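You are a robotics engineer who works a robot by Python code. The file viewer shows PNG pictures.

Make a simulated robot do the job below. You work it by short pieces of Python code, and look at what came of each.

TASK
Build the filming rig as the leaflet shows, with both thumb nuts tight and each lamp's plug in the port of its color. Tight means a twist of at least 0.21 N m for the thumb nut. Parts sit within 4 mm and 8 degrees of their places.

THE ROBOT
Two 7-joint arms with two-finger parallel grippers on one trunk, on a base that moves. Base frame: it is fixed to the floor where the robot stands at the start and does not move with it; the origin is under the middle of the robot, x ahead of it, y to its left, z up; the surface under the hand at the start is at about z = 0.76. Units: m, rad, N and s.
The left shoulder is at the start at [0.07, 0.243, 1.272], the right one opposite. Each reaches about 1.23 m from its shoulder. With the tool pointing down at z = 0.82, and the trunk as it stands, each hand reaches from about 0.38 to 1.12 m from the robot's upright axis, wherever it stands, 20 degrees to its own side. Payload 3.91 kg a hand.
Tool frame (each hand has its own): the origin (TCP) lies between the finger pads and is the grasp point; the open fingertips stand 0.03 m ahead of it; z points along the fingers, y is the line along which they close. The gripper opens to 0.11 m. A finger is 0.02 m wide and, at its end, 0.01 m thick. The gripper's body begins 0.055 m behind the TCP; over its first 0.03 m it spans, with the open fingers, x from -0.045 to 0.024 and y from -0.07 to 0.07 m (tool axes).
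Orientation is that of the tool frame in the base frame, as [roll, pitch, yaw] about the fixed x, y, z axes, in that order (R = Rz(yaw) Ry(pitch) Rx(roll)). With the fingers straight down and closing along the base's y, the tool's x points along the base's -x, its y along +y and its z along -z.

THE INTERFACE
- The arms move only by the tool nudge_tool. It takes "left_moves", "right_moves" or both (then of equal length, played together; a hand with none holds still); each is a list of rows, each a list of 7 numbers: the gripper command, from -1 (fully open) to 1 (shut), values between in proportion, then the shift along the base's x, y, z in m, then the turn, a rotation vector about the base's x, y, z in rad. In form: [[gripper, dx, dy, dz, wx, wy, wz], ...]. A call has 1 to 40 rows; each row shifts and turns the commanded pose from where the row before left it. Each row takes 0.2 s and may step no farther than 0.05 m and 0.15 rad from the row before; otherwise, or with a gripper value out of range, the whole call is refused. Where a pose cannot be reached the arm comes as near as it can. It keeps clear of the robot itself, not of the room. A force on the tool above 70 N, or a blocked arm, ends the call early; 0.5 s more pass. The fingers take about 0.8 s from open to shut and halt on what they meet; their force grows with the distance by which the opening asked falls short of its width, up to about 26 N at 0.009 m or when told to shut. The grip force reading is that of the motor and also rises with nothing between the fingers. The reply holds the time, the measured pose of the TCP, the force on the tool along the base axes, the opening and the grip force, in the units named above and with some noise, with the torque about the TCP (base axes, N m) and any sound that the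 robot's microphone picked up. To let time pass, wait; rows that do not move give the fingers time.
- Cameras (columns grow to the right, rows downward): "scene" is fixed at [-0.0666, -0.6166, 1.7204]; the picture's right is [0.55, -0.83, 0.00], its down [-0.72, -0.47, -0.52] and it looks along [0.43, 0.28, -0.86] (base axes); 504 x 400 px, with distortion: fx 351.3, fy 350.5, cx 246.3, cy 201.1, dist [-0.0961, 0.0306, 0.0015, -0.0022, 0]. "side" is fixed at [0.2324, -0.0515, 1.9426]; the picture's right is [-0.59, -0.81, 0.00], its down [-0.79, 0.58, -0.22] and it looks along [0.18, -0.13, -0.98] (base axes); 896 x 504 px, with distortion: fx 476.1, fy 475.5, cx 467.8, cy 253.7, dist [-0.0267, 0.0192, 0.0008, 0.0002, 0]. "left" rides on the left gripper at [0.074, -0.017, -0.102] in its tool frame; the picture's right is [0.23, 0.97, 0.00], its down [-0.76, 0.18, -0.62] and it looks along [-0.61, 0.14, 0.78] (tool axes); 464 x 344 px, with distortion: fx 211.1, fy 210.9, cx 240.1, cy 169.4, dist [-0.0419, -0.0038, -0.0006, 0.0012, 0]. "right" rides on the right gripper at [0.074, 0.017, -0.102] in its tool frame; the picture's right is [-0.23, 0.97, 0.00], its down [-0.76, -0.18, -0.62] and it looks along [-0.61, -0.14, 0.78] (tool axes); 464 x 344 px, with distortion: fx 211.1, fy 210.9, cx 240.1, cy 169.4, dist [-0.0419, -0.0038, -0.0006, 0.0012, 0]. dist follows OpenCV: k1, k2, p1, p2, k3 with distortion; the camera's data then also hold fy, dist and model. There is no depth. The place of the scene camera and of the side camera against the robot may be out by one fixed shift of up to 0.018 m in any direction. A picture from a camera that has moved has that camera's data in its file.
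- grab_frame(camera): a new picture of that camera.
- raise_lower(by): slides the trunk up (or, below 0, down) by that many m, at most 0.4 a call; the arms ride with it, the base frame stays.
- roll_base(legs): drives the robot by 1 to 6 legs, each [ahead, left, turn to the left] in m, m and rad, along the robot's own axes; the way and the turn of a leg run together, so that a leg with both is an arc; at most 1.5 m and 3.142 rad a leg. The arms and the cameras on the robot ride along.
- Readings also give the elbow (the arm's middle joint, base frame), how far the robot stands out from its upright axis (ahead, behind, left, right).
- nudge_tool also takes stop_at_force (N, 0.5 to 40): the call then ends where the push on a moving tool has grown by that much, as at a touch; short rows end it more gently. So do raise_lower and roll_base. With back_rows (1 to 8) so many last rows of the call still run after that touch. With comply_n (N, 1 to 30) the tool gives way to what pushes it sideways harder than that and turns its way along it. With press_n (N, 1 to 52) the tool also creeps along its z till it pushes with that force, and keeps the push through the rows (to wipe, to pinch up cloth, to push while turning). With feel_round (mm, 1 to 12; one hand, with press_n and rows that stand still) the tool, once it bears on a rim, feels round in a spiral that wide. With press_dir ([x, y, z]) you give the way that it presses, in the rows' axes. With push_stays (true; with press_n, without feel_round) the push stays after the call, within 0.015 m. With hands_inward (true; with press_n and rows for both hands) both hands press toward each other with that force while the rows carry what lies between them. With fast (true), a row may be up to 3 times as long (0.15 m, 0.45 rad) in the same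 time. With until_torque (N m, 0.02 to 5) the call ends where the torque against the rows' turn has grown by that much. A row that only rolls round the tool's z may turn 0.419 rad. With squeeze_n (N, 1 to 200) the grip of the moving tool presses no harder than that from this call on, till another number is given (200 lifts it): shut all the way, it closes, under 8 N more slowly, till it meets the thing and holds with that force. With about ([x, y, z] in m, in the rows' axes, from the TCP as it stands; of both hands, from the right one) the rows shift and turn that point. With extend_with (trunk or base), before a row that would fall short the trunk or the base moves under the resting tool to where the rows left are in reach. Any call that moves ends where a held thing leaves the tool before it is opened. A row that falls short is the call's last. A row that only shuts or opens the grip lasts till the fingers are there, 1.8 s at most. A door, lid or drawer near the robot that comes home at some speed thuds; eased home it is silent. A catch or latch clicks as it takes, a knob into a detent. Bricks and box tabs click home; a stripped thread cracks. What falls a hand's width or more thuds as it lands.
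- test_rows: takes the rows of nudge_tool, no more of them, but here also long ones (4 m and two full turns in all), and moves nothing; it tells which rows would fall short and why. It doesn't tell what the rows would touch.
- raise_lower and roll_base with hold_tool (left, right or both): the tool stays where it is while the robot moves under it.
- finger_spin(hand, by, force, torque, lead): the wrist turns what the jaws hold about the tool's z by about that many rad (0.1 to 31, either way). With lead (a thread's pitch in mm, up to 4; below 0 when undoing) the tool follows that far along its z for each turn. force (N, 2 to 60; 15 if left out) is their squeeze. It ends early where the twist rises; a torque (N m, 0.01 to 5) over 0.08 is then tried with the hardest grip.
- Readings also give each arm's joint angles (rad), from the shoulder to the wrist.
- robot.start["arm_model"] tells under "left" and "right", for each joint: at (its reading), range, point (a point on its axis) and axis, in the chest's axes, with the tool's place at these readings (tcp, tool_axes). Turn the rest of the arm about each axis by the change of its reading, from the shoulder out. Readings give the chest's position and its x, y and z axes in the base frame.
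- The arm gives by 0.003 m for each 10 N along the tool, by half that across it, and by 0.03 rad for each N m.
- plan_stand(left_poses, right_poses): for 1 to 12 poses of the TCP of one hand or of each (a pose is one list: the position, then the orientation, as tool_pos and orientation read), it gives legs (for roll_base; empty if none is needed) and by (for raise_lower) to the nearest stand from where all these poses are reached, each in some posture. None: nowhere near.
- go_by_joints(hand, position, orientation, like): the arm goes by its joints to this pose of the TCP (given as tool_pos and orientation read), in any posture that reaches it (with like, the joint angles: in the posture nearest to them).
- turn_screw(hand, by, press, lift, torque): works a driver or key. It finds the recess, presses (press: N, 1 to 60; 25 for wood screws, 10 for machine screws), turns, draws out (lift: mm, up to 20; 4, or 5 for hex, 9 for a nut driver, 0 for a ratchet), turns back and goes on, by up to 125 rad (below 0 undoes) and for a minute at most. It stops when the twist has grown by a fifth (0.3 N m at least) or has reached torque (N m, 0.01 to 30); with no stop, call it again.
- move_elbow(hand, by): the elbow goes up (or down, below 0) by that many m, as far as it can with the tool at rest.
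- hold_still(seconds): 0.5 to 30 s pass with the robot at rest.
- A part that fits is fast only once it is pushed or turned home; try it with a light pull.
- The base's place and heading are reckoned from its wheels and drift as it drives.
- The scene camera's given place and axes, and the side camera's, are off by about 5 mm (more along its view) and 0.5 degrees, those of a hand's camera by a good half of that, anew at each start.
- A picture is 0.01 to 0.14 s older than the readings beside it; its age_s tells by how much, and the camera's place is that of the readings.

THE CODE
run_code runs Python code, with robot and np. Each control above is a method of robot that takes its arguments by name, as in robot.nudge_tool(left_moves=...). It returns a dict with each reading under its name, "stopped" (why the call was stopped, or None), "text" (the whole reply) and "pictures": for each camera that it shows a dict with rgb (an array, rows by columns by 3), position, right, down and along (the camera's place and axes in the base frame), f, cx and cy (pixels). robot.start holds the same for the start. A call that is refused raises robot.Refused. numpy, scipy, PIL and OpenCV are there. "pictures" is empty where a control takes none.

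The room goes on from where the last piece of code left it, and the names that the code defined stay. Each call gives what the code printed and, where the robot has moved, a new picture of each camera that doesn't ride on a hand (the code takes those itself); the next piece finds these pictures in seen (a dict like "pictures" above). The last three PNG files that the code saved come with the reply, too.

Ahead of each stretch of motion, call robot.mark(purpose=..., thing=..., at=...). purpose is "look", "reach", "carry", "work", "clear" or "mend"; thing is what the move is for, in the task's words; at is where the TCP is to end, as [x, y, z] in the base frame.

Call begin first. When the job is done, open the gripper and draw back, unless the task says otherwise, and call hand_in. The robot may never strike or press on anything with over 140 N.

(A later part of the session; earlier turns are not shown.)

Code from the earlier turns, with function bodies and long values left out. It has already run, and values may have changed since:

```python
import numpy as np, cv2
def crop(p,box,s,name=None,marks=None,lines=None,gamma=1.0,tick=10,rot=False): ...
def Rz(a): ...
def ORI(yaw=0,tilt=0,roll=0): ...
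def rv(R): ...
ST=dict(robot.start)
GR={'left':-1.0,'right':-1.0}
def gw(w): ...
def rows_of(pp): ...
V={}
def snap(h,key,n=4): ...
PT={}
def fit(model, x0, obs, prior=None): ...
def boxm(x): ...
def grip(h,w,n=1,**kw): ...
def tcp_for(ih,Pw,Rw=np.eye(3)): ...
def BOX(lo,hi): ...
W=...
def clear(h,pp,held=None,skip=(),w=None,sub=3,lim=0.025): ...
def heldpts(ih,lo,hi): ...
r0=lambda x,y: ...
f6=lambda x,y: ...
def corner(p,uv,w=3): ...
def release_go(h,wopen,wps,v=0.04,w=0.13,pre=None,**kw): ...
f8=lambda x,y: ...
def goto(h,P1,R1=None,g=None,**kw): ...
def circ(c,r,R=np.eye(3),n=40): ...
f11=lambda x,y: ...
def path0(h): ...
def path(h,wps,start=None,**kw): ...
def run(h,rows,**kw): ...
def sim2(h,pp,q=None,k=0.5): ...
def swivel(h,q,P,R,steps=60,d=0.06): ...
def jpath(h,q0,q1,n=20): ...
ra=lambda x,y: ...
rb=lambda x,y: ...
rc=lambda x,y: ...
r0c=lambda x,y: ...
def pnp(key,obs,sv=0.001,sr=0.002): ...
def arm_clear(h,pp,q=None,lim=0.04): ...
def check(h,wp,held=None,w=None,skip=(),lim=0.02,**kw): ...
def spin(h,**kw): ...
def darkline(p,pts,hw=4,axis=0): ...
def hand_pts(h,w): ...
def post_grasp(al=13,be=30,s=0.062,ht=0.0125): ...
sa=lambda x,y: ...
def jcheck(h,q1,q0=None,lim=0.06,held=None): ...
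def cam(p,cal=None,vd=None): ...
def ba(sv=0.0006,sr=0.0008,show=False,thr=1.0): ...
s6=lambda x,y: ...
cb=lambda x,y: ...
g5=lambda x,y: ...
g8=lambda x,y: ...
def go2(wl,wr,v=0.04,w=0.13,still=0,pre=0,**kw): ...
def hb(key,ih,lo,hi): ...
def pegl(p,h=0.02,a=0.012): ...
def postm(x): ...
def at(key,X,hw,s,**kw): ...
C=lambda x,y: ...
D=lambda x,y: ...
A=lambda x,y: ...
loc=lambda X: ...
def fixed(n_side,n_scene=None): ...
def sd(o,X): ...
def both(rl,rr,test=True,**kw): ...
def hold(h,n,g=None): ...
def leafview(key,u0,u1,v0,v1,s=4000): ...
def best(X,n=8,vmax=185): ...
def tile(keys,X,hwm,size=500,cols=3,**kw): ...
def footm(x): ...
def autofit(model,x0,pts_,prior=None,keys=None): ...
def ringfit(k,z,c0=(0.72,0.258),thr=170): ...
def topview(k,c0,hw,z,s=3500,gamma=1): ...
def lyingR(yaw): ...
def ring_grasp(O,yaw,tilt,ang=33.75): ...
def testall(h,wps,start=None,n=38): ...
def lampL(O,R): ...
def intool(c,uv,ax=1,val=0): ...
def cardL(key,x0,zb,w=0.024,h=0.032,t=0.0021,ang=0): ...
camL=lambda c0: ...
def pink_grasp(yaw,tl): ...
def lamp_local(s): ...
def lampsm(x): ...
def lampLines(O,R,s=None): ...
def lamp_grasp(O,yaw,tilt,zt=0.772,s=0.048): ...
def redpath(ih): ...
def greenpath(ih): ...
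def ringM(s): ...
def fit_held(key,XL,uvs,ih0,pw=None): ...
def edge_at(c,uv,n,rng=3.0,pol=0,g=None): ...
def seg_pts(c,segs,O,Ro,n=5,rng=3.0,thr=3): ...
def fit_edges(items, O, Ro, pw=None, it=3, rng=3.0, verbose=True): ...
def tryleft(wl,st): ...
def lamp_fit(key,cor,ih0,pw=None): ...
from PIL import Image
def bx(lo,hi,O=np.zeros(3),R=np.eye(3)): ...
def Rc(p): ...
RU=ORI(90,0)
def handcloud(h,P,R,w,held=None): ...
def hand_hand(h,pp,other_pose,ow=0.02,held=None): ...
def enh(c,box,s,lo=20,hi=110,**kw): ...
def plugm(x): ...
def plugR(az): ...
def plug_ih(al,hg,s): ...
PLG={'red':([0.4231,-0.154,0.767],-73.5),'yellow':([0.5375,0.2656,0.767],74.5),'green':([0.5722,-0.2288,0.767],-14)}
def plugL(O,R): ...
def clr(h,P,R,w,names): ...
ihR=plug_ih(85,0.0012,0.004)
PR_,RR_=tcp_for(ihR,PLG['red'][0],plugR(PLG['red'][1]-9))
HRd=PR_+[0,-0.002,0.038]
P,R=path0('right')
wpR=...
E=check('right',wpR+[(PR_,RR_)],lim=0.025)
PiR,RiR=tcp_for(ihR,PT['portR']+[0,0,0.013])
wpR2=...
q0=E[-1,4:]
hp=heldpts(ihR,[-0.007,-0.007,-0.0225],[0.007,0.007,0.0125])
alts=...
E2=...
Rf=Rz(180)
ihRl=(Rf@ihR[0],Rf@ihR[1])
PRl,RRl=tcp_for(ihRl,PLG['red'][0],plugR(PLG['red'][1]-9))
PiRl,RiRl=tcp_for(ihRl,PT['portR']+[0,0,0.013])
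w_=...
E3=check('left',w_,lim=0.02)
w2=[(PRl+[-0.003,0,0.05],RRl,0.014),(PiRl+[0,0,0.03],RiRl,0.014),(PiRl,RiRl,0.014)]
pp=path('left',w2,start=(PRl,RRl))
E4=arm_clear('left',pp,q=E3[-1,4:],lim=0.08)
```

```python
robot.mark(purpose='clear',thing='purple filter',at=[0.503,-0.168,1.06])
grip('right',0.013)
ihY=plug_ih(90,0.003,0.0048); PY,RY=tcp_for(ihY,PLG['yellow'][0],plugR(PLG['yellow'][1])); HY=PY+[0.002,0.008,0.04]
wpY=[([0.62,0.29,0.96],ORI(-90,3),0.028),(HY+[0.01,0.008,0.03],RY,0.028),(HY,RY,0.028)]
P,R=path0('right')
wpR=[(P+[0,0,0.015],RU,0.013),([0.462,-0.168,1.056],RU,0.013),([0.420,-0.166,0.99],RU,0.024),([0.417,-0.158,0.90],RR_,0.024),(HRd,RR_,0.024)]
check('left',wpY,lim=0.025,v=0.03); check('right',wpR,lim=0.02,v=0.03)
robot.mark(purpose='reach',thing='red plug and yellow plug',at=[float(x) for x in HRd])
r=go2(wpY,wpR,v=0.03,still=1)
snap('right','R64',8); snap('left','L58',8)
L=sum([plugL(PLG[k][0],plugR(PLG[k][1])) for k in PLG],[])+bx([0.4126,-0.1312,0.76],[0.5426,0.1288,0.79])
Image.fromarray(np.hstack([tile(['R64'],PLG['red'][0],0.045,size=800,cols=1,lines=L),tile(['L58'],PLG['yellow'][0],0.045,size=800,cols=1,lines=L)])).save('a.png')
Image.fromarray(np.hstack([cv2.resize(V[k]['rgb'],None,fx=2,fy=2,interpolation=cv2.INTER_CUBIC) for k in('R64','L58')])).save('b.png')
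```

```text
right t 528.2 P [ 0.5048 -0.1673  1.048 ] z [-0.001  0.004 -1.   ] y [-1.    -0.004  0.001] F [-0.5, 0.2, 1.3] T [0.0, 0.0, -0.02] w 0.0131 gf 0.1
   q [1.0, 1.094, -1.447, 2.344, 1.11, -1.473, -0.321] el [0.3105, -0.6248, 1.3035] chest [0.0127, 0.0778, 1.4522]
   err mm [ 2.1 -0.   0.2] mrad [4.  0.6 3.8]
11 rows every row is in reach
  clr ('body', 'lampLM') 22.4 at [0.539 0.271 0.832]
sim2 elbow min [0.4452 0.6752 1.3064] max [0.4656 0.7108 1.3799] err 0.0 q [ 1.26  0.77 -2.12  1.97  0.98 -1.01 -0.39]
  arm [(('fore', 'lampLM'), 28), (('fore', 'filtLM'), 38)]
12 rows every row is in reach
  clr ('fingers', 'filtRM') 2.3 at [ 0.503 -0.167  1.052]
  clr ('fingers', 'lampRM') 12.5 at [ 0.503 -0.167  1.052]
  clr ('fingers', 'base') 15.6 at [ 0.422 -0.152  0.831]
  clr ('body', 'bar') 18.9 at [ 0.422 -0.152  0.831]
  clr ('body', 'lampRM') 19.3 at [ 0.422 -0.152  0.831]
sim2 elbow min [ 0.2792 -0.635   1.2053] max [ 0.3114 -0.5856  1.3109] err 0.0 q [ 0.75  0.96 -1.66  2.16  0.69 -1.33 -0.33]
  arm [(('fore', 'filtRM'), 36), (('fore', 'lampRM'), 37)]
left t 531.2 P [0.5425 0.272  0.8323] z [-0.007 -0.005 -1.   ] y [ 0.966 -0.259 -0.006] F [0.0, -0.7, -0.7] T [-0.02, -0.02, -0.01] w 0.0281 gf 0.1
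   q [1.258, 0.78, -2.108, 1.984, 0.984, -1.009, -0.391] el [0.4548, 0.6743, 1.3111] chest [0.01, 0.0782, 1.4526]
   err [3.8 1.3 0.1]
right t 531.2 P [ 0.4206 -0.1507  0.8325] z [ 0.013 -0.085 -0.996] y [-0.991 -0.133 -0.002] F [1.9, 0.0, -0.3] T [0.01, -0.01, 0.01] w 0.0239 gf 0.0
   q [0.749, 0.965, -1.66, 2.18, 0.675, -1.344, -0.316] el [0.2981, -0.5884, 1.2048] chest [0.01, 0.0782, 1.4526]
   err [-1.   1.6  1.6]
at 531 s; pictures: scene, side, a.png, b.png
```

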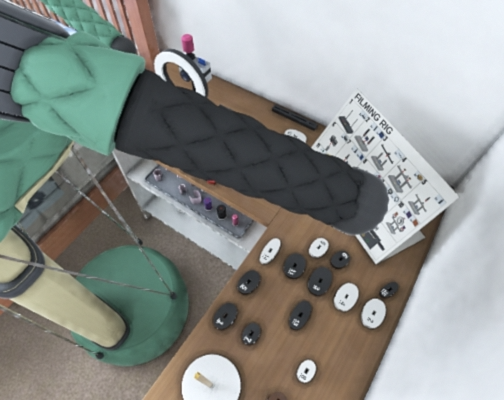

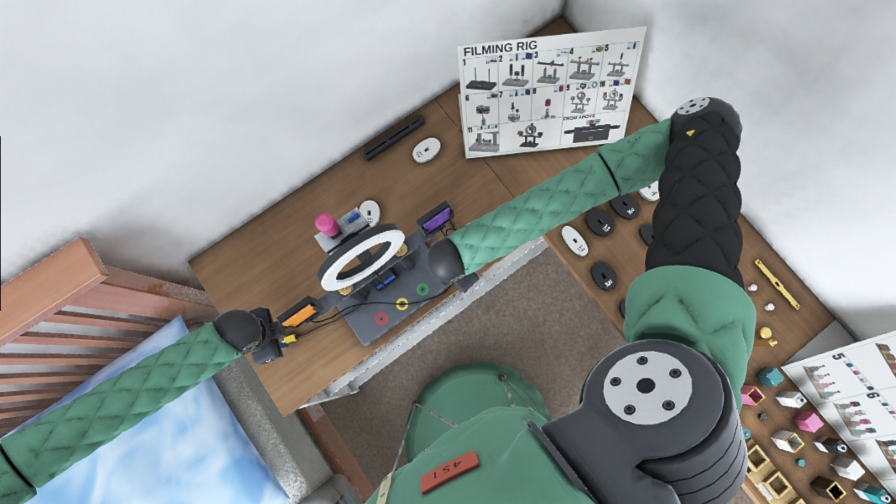

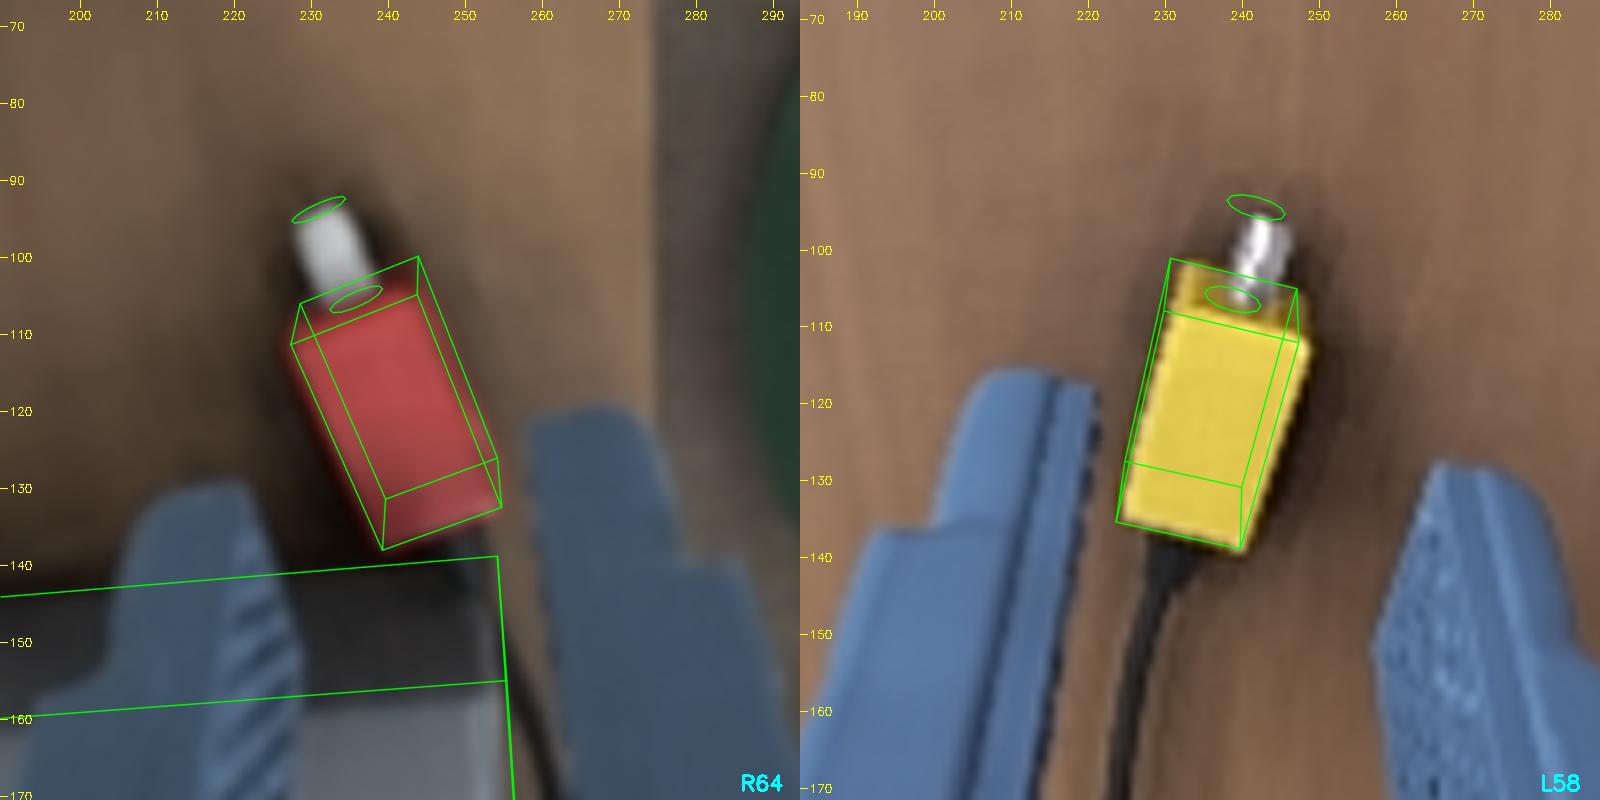

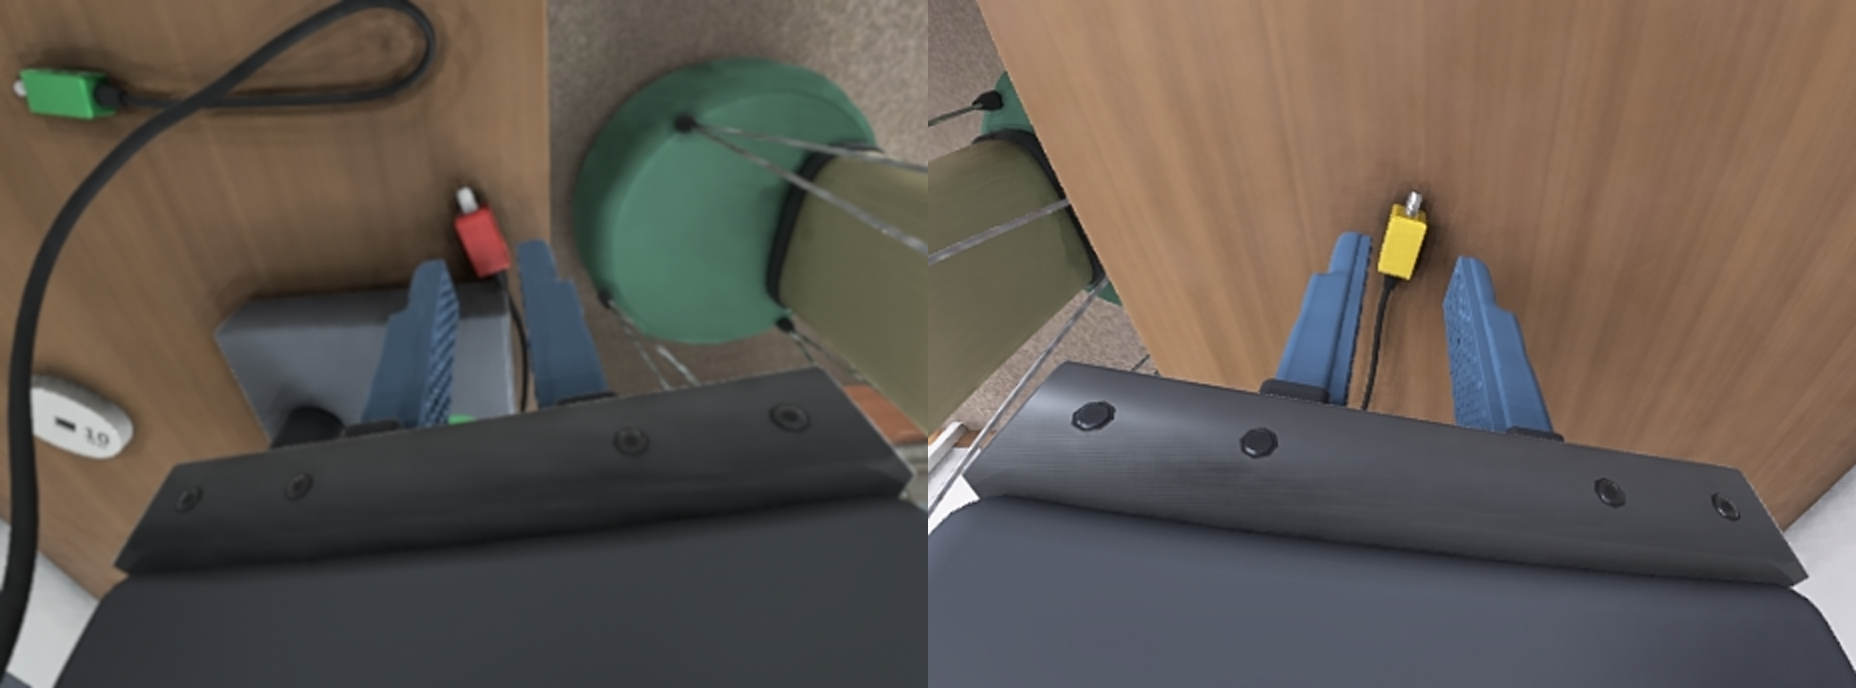

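```python
c=cam('R64'); P_,R_=c['tcpc']; tgt=PR_+[-0.0015,0,0.0003]; dd=tgt-P_; print(dd)
robot.mark(purpose='reach',thing='red plug',at=[float(x) for x in tgt])
g=gw(0.027)
rows=[[g,dd[0]*.7,dd[1]*.7,dd[2]*.3,0,0,0],[g,dd[0]*.3,dd[1]*.3,dd[2]*.3,0,0,0],[g,0,0,dd[2]*.25,0,0,0],[g,0,0,dd[2]*.15,0,0,0],[g,0,0,0,0,0,0]]
r=run('right',[[float(x) for x in q] for q in rows])
c=cam(snap('right','R65',4)); P_,R_=c['tcpc']; print(P_,(P_-tgt)*1e3)
Image.fromarray(tile(['R65'],PLG['red'][0],0.035,size=800,cols=1,lines=L)).save('a.png')
```

```text
[-0.0007  0.0003 -0.0385]
right t 532.3 P [ 0.4215 -0.1538  0.7917] z [ 0.012 -0.085 -0.996] y [-0.991 -0.132 -0.   ] F [-1.5, -0.5, 2.1] T [0.02, 0.05, -0.03] w 0.0268 gf 0.0
   q [0.712, 0.939, -1.669, 2.105, 0.646, -1.293, -0.33] el [0.2932, -0.5813, 1.1848] chest [0.01, 0.0781, 1.4525]
   err mm [ 0.6 -1.9 -0.7] mrad [ 1.3 -0.2  1.9]
[ 0.4215 -0.1535  0.7913] [ 1.3532 -3.2036 -1.9371]
at 532 s; pictures: scene, side, a.png
```

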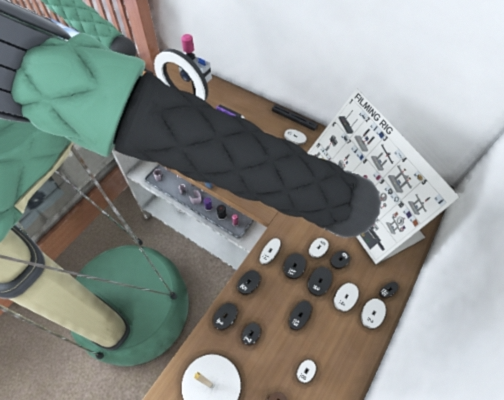

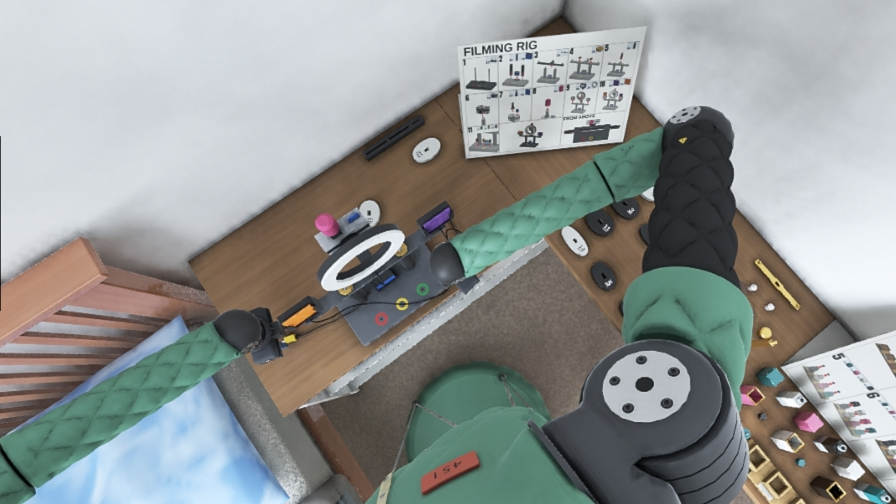

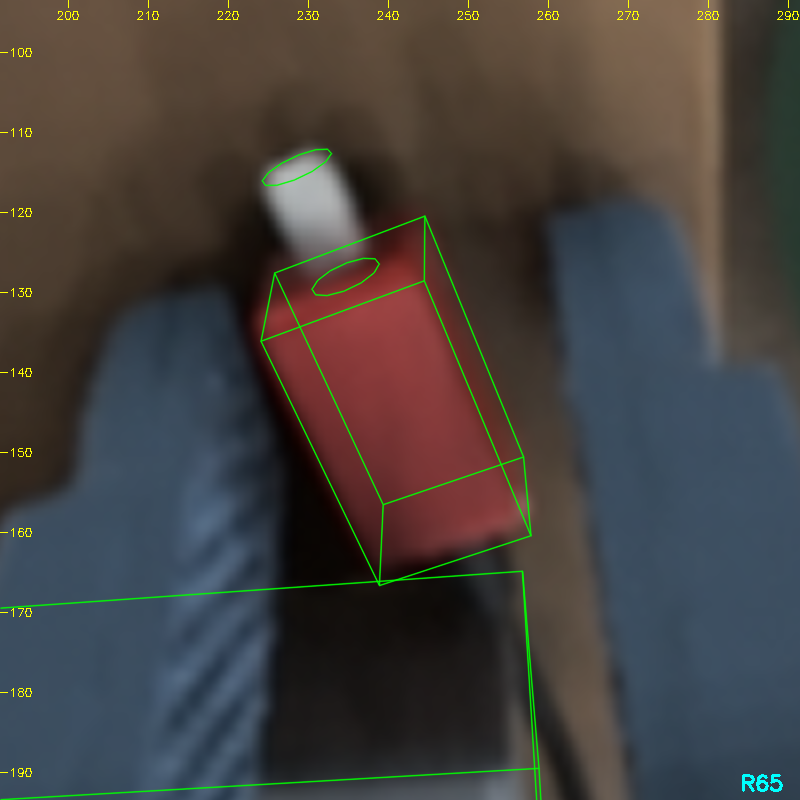

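```python
r=run('right',[[gw(0.027),0,0.003,0.0012,0,0,0],[1,0,0,0,0,0,0]],squeeze_n=200)
c=cam(snap('right','R66',8)); P_,R_=c['tcpc']; print(P_)
Image.fromarray(np.hstack([crop(c,(205,100,280,180),10,lines=plugL(P_+R_@ihR[0],R_@ihR[1]),tick=5),crop(c,(205,100,280,180),10,tick=5)])).save('a.png')
```

```text
right t 533.0 P [ 0.4217 -0.1497  0.791 ] z [ 0.009 -0.084 -0.996] y [-0.991 -0.132  0.003] F [-0.6, 0.0, 0.2] T [0.0, 0.01, 0.01] w 0.013 gf 26.6
   q [0.712, 0.935, -1.667, 2.105, 0.648, -1.297, -0.328] el [0.2917, -0.5749, 1.1857] chest [0.0102, 0.0781, 1.4524]
   err mm [ 0.8 -0.8 -2.6] mrad [2.9 3.  1.7]
[ 0.4213 -0.15    0.7914]
at 533 s; pictures: scene, side, a.png
```

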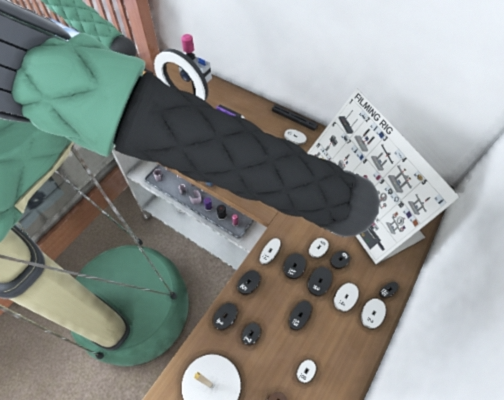

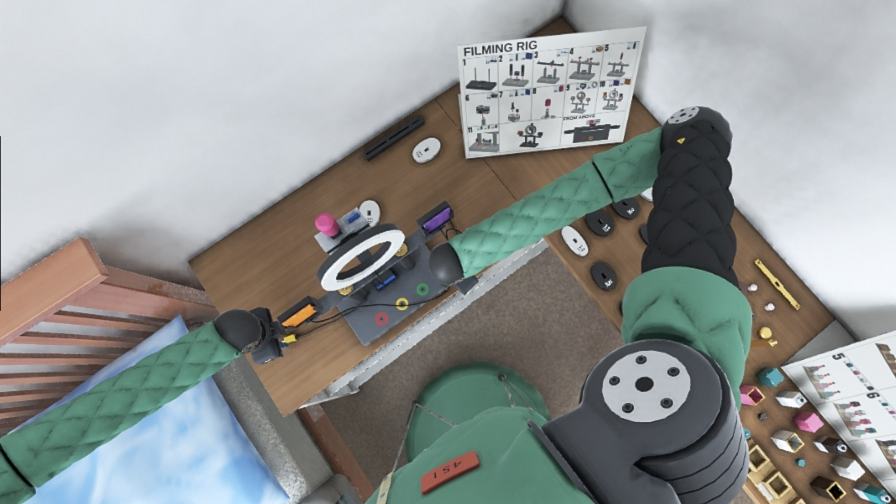

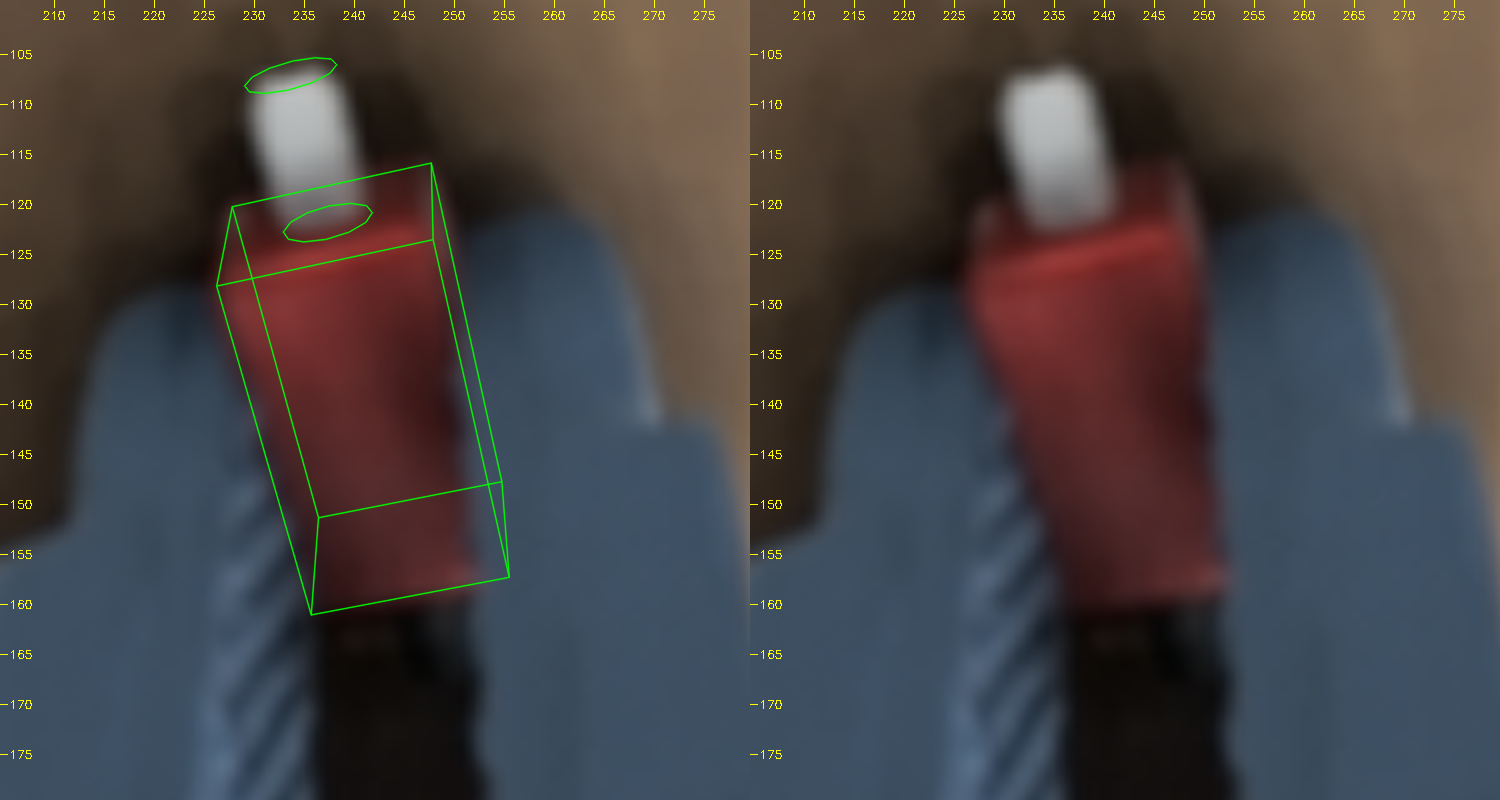

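```python
def plugm3(x): return plugm([x[0],x[1],x[2],0.014,0.025,0.010])
xr=fit(plugm3,[0.422,-0.154,np.radians(-82.5)],[('R66',(1,1,1),(225.6,127.3)),('R66',(1,-1,1),(248,122.5)),('R66',(1,1,0),(227.3,120)),('R66',(1,-1,0),(247.5,115.7)),('R66','pin',(233.8,107.3)),('R66',(-1,1,1),(235.5,161))])
Op=np.array([xr[0],xr[1],0.767]); azh=np.degrees(np.arctan2(R_[1,0],R_[0,0])); print(np.degrees(xr[2]),azh)
ihR2=(R_.T@(Op-P_),R_.T@plugR(np.degrees(np.arctan2(-R_[0,1]*-1,R_[1,1]*-1)) if False else azh)); print(ihR2[0],ihR[0],np.degrees(rv(ihR2[1]@ihR[1].T)))
ihR2=(np.array([ihR2[0][0],0,ihR2[0][2]]),ihR[1])
PiR,RiR=tcp_for(ihR2,PT['portR']+[0,0,0.013]); print(PiR, clr('right',PiR,RiR,0.014,['base']))
P,R=path0('right')
hp=heldpts(ihR2,[-0.007,-0.007,-0.0225],[0.007,0.007,0.0125])
wp=[(P+[-0.006,-0.001,0.02],R),(P+[-0.015,0.008,0.06],R),([0.395,-0.06,0.875],ORI(38,12)),([0.395,0.04,0.87],ORI(3,38)),([0.405,0.06,0.84],ORI(0,75)),(PiR+[0,0,0.016],RiR)]
E=check('right',wp,held=hp,lim=0.02); print(E[::3,:3].round(2).tolist())
```

```text
x [ 0.4217 -0.1542 -1.4408] res [ 0.3  0.5 -0.1  0.7  0.2 -0.2  0.1 -0.3 -0.4 -0.8 -0.1  0.1]
-82.55021066397528 -82.35490251785613
[0.0021 0.0001 0.0247] [0.0012 0.     0.0261] [0.1239 0.1198 0.0001]
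[0.4179 0.0588 0.8068] {'base': np.float64(4.8)}
24 rows every row is in reach
  clr ('fingers', 'base') 5.5 at [ 0.419 -0.149  0.799]
  clr ('held', 'base') 6.1 at [0.418 0.059 0.823]
  clr ('held', 'table') 7.2 at [ 0.419 -0.149  0.799]
  clr ('fingers', 'table') 7.9 at [ 0.419 -0.149  0.799]
sim2 elbow min [ 0.1574 -0.5852  0.9845] max [ 0.296  -0.4158  1.202 ] err 0.0 q [ 0.19  0.55 -1.5   1.89 -1.28 -1.44  1.78]
  arm []
[[0.3, -0.58, 1.19], [0.29, -0.58, 1.2], [0.27, -0.58, 1.17], [0.25, -0.57, 1.15], [0.23, -0.54, 1.1], [0.19, -0.48, 1.03], [0.17, -0.45, 1.01], [0.16, -0.43, 0.99]]
at 533 s; pictures: scene, side
```

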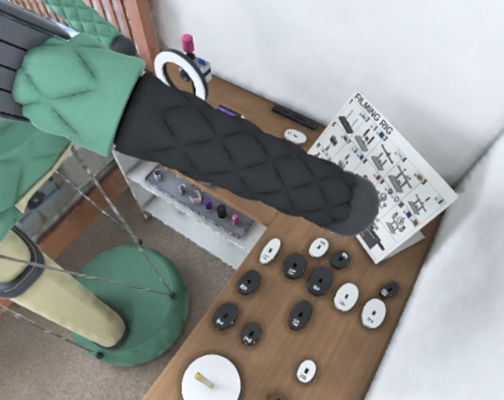

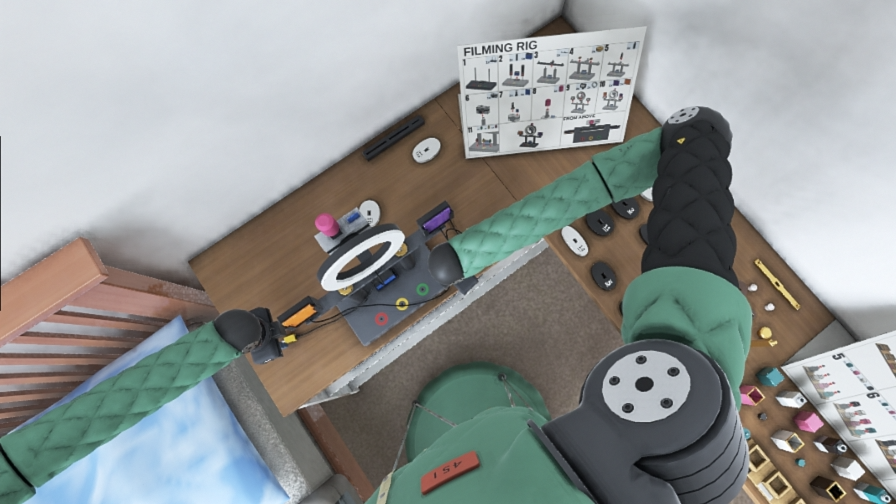

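```python
robot.mark(purpose='carry',thing='red plug',at=[float(x) for x in PiR+[0,0,0.016]])
rows=rows_of(path('right',wp)); k=17
r=run('right',rows[:k]); snap('right','R67',2)
el=np.array(ST['right_elbow']); print(el,E[k-1,:3])
if not r['stopped'] and el[0]>E[k-1,0]-0.05:
    r=run('right',rows[k:]+hold('right',1))
c=cam(snap('right','R68',8)); P_,R_=c['tcpc']; print('pin tip',P_+R_@ihR2[0]+R_@ihR2[1]@[0,0,-0.0225]); fixed('S22','C17')
Image.fromarray(np.hstack([cv2.resize(V[k]['rgb'],None,fx=2,fy=2,interpolation=cv2.INTER_CUBIC) for k in('R67','R68')])).save('b.png')
Image.fromarray(topview('S22',[0.47,0.05],0.2,0.79,s=3000)).save('a.png')
```

```text
right t 537.5 P [0.3952 0.0387 0.8684] z [ 0.638  0.032 -0.769] y [-0.053  0.999 -0.002] F [0.2, -0.1, -1.1] T [0.01, -0.04, -0.02] w 0.0129 gf 25.7
   q [0.243, 0.644, -1.375, 2.248, -0.33, -1.51, 1.374] el [0.1861, -0.4605, 1.0128] chest [0.0092, 0.0803, 1.4528]
   err mm [-0.2 -2.2 -0.3] mrad [-1.2 -1.9  2.8]
[ 0.1861 -0.4605  1.0128] [ 0.1836 -0.4575  1.0145]
right t 539.4 P [0.4212 0.0591 0.8221] z [ 0.996 -0.006 -0.086] y [ 0.006  1.    -0.003] F [-0.1, 1.0, -0.7] T [0.02, -0.02, -0.01] w 0.0129 gf 26.2
   q [0.206, 0.555, -1.518, 1.888, -1.274, -1.457, 1.784] el [0.1696, -0.4191, 0.9851] chest [0.0086, 0.0805, 1.4514]
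   err mm [ 3.3  0.3 -0.7] mrad [-2.5 -1.5 -5.9]
pin tip [0.4456 0.059  0.7946]
at 539 s; pictures: scene, side, b.png, a.png
```

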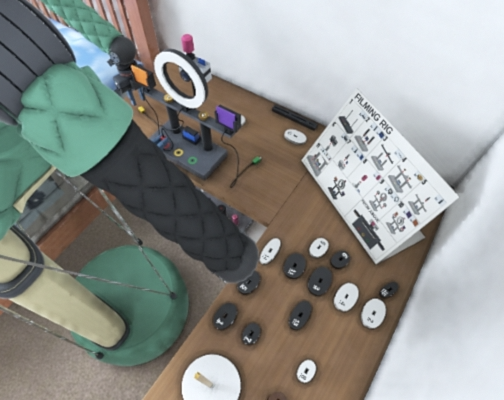

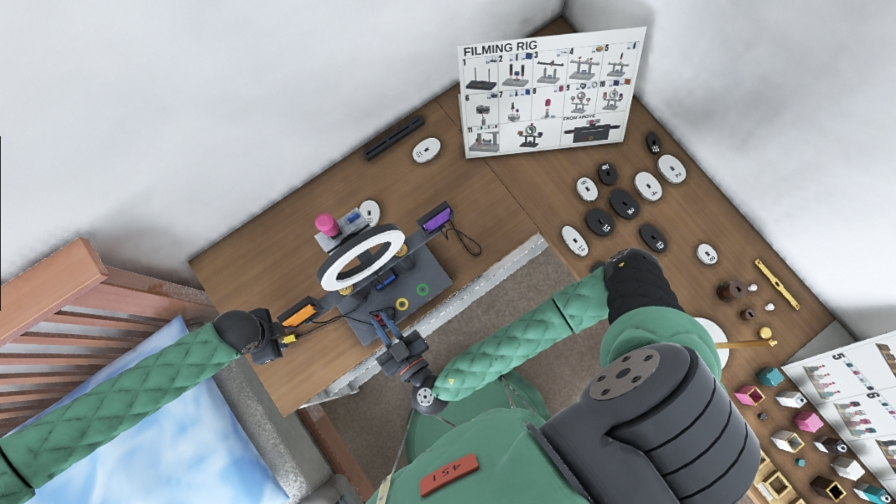

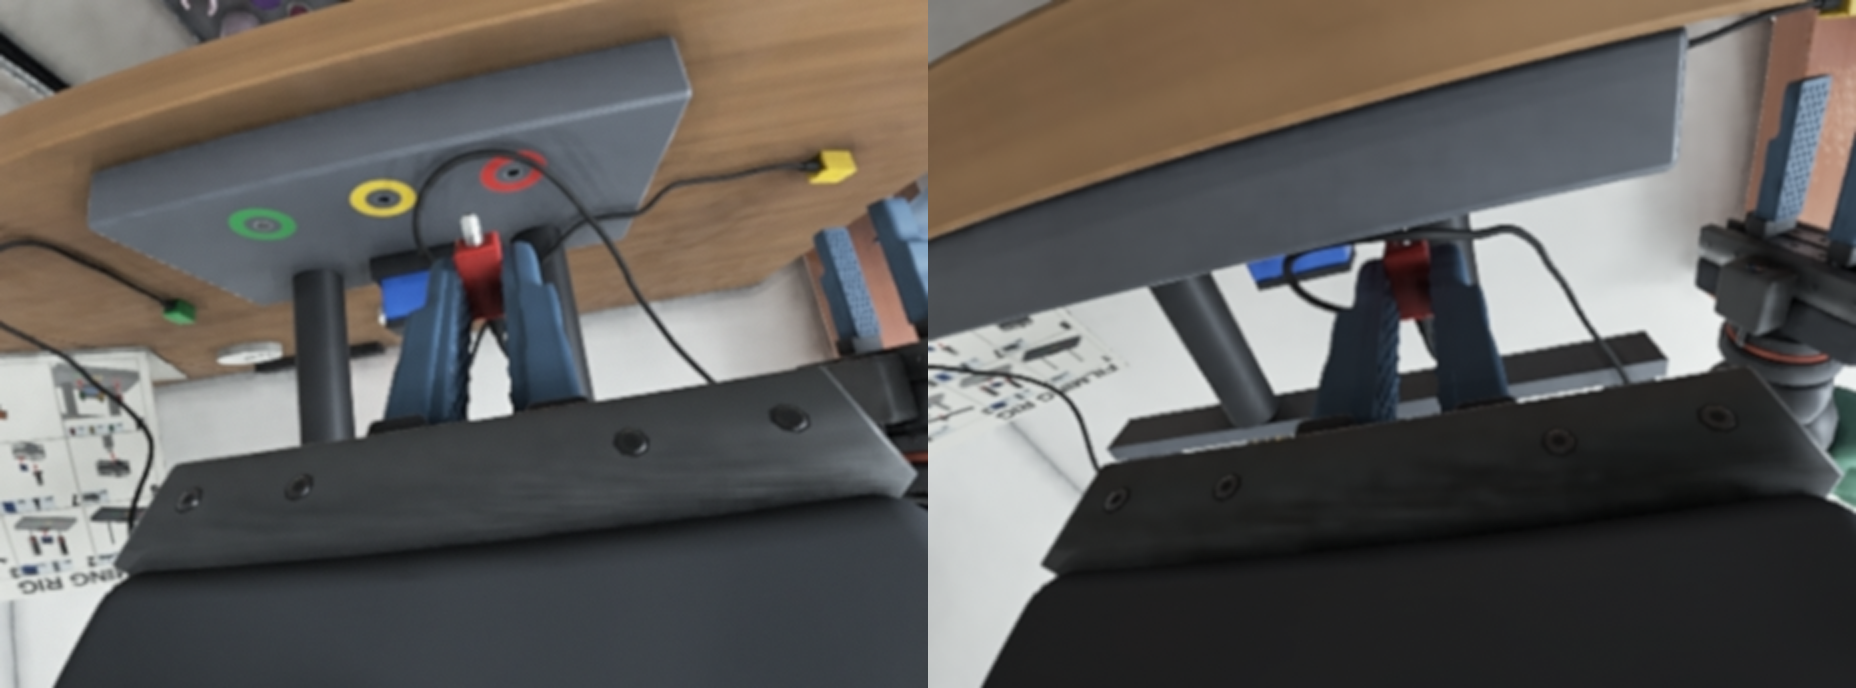

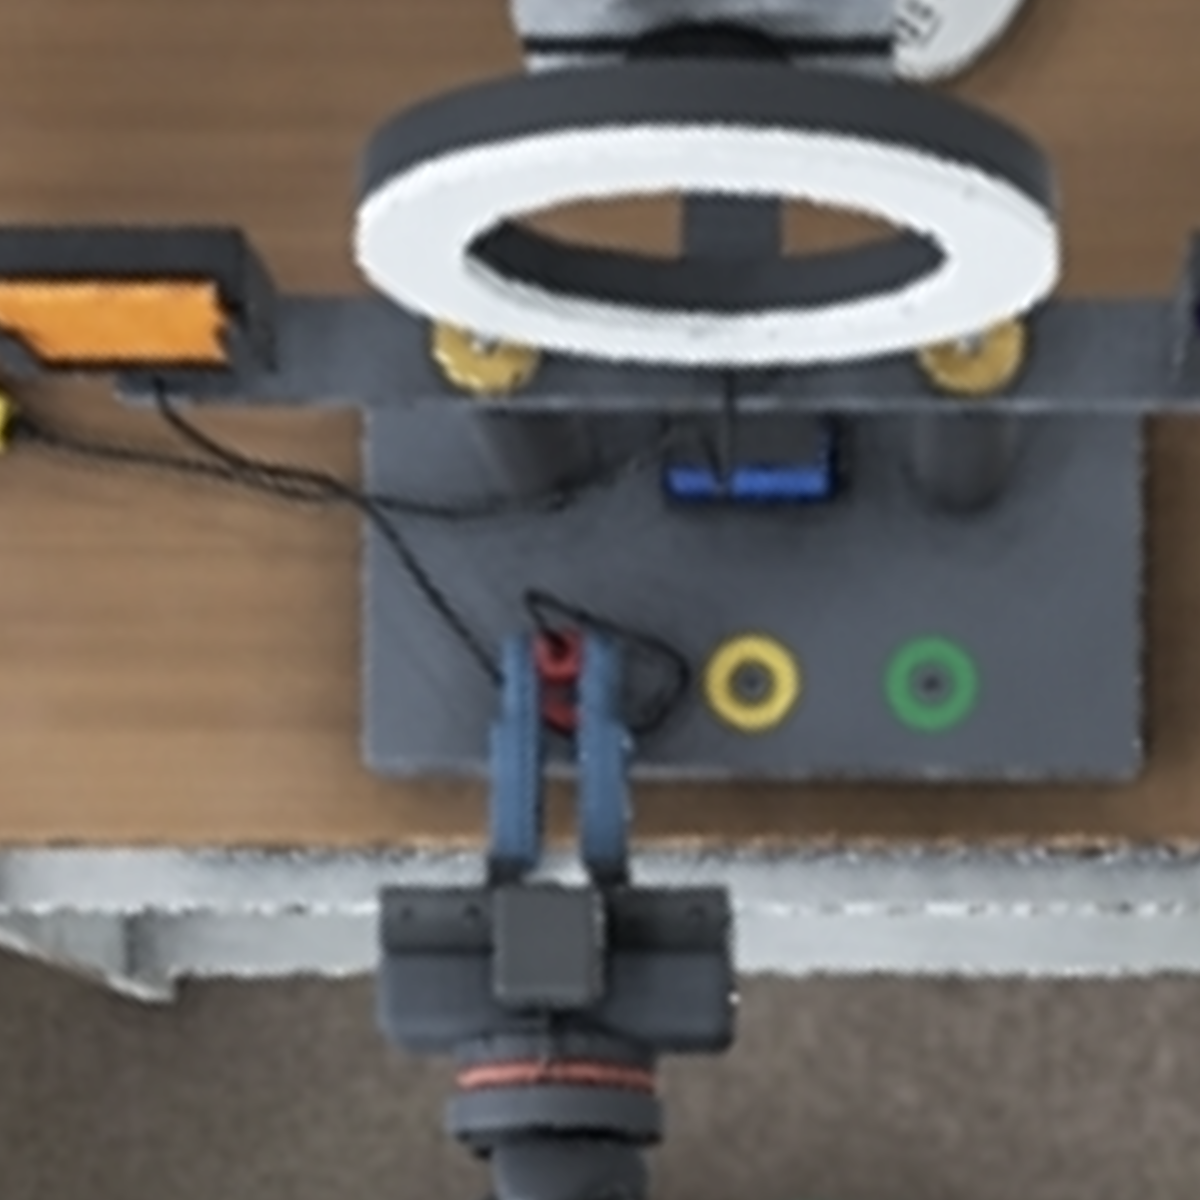

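```python
c=cam('R68'); P_,R_=c['tcpc']; Op=P_+R_@ihR2[0]; Rp=R_@ihR2[1]
def ringsL(): 
    t=np.linspace(0,2*np.pi,25); return [PT[k]+np.column_stack([r*np.cos(t),r*np.sin(t),0*t]) for k in('portR','portY','portG') for r in(0.0035,0.0155)]
Lp=plugL(Op,Rp)+ringsL()
a=crop(cam('R67'),(105,65,285,130),8,lines=ringsL()); b=crop(cam('R67'),(105,65,285,130),8)
Image.fromarray(np.vstack([a,b])).save('a.png')
Image.fromarray(np.vstack([tile(['C17','S22','R68'],PT['portR']+[0,0,0.01],0.035,size=500,lines=Lp),tile(['C17','S22','R68'],PT['portR']+[0,0,0.01],0.035,size=500)])).save('b.png')
```

```text
at 539 s; pictures: a.png, b.png
```

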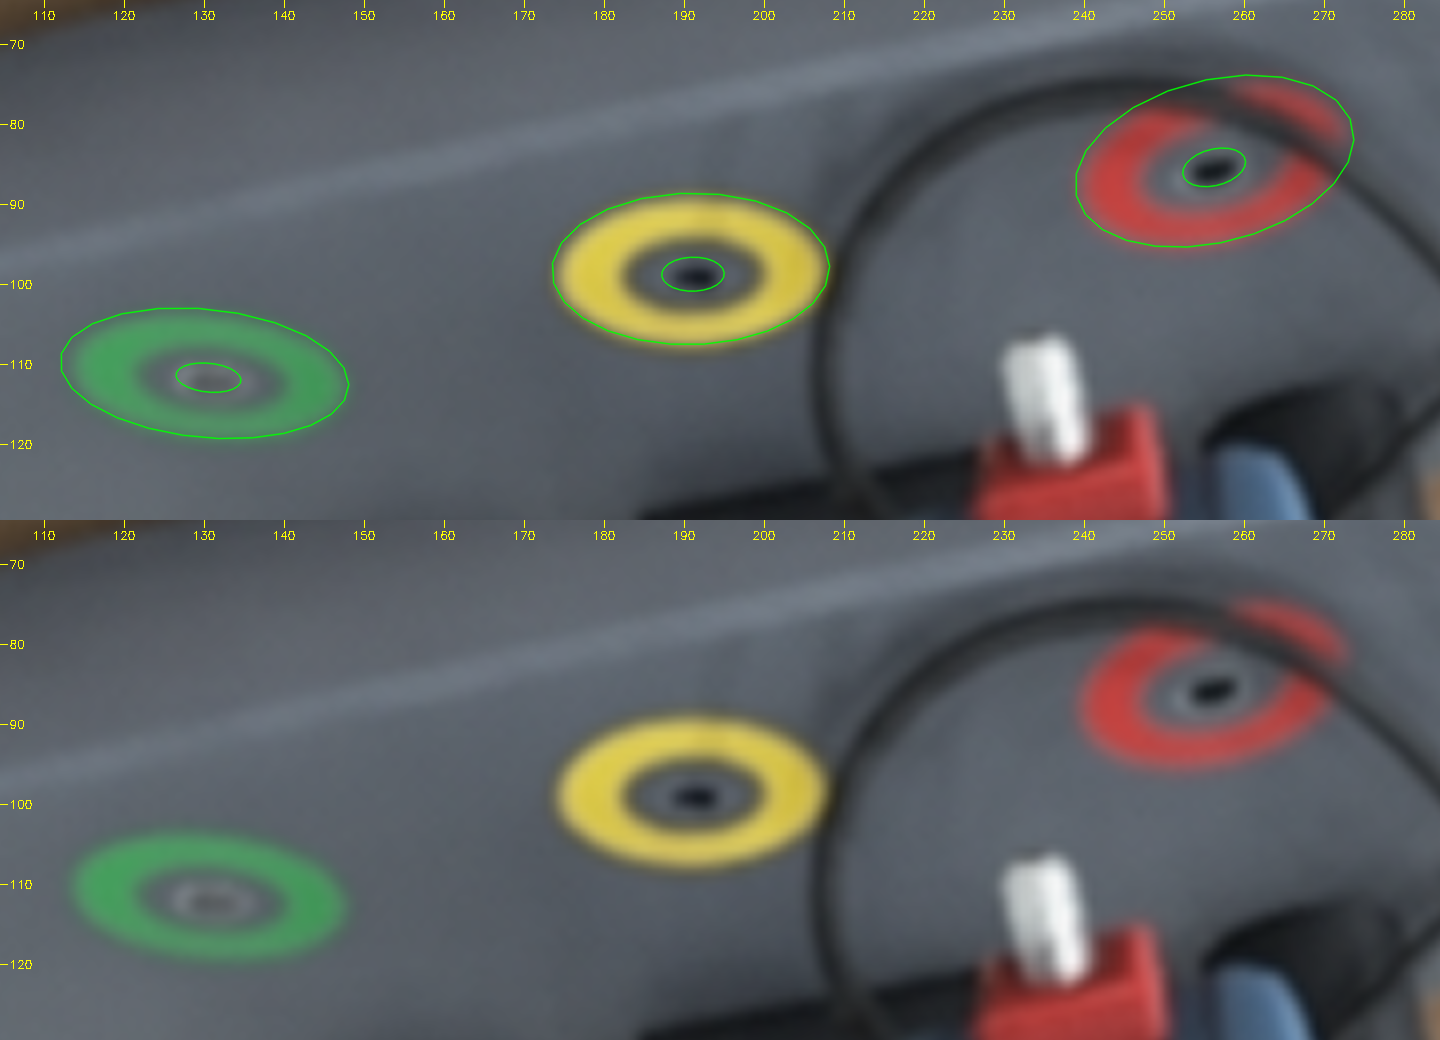

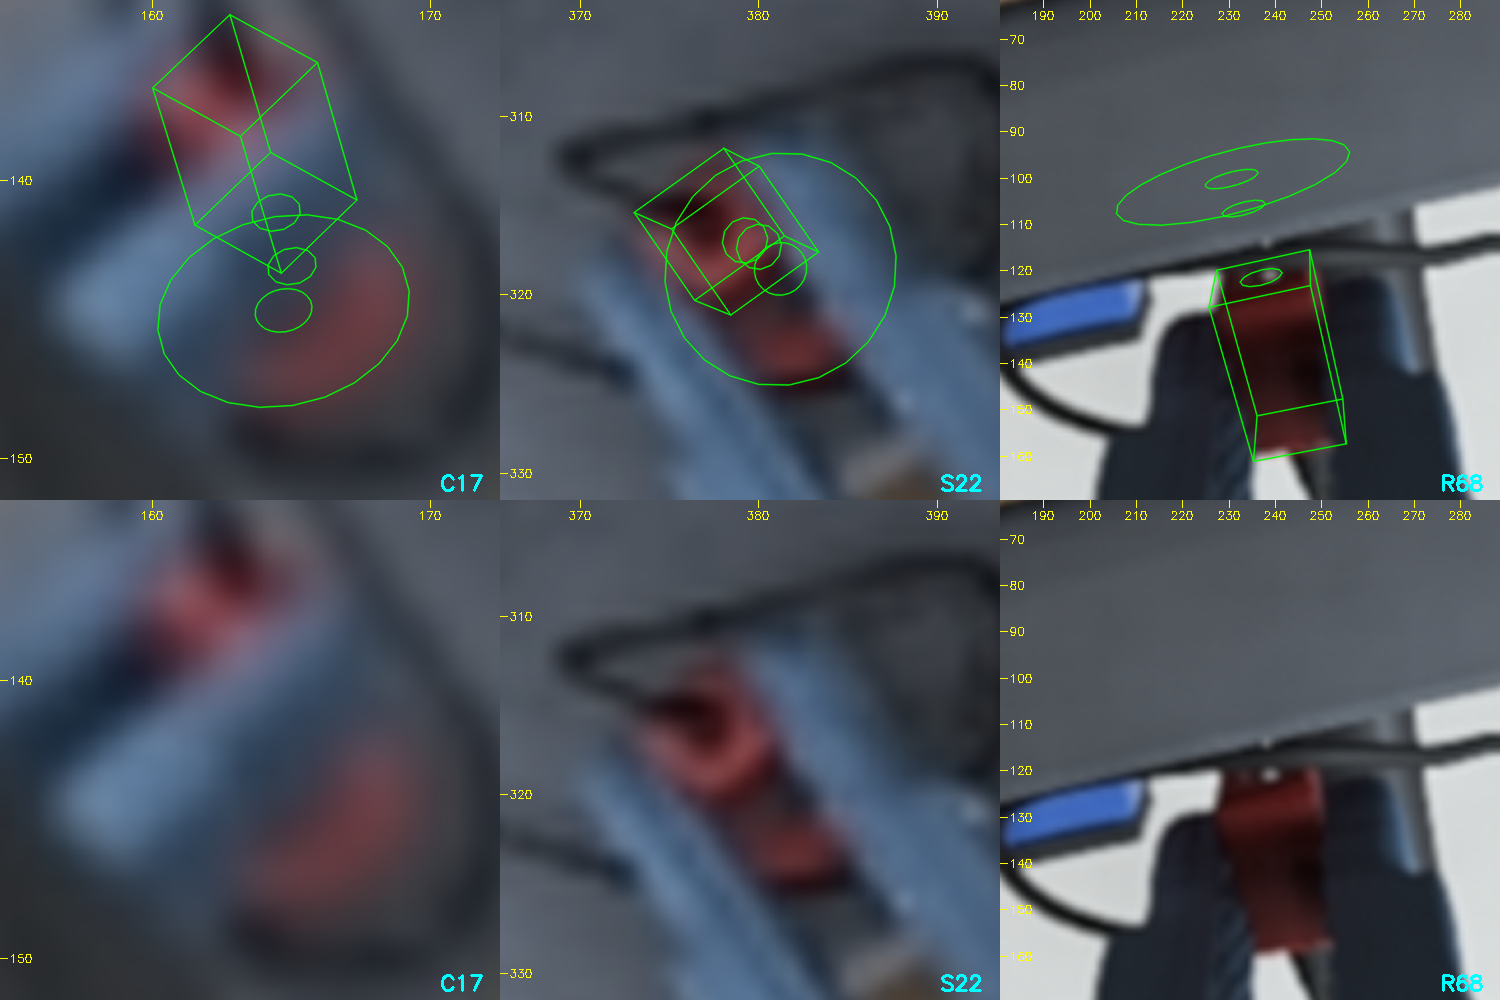

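```python
def pintip(h,ih_,key,n=2):
    c=cam(snap(h,key,n)); P_,R_=c['tcpc']; return P_+R_@ih_[0]+R_@ih_[1]@[0,0,-0.0225]
robot.mark(purpose='work',thing='red plug',at=[float(x) for x in PiR])
r=run('right',[[1,-0.0025,0,-0.002,0,0,0],[1,0,0,0,0,0,0]])
t=pintip('right',ihR2,'R69'); e=PT['portR']-t; print('tip',t,'off',e*1e3)
if np.abs(e[:2]).max()<0.002:
    rows=[[1,float(e[0])*0.7,float(e[1])*0.7,-0.001,0,0,0]]+[[1,0,0,-0.0015,0,0,0]]*9
    r=run('right',rows,stop_at_force=5)
    t=pintip('right',ihR2,'R70'); print('tip',t,'off',(PT['portR']-t)*1e3)
```

```text
right t 540.1 P [0.4175 0.059  0.8185] z [ 0.996 -0.002 -0.088] y [ 0.002  1.    -0.002] F [0.0, 1.1, -0.5] T [0.03, -0.02, -0.03] w 0.0129 gf 25.6
   q [0.202, 0.553, -1.52, 1.885, -1.278, -1.457, 1.787] el [0.1662, -0.4165, 0.9836] chest [0.0085, 0.0805, 1.4514]
   err mm [ 2.1  0.2 -2.3] mrad [-2.3  0.5 -1.9]
tip [0.4418 0.0591 0.7915] off [ 0.5334 -0.2785 -1.8999]
  >> stopped in row 6 (right hand): the force on the tool changed by as much as was asked; the commanded pose now lies on the row's line, as far along as the tool got
right t 541.8 P [0.4175 0.0591 0.8135] z [ 0.996 -0.003 -0.09 ] y [ 0.003  1.    -0.002] F [-0.2, -0.2, -2.4] T [0.04, 0.05, -0.02] w 0.0129 gf 25.9
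   q [0.199, 0.552, -1.518, 1.874, -1.279, -1.454, 1.794] el [0.1668, -0.4131, 0.9826] chest [0.0089, 0.0805, 1.4512]
   err mm [1.7 0.4 0. ] mrad [-2.4  2.5 -2.9]
tip [0.4423 0.0592 0.7865] off [ 0.068  -0.3371  3.0648]
at 542 s; pictures: scene, side
```

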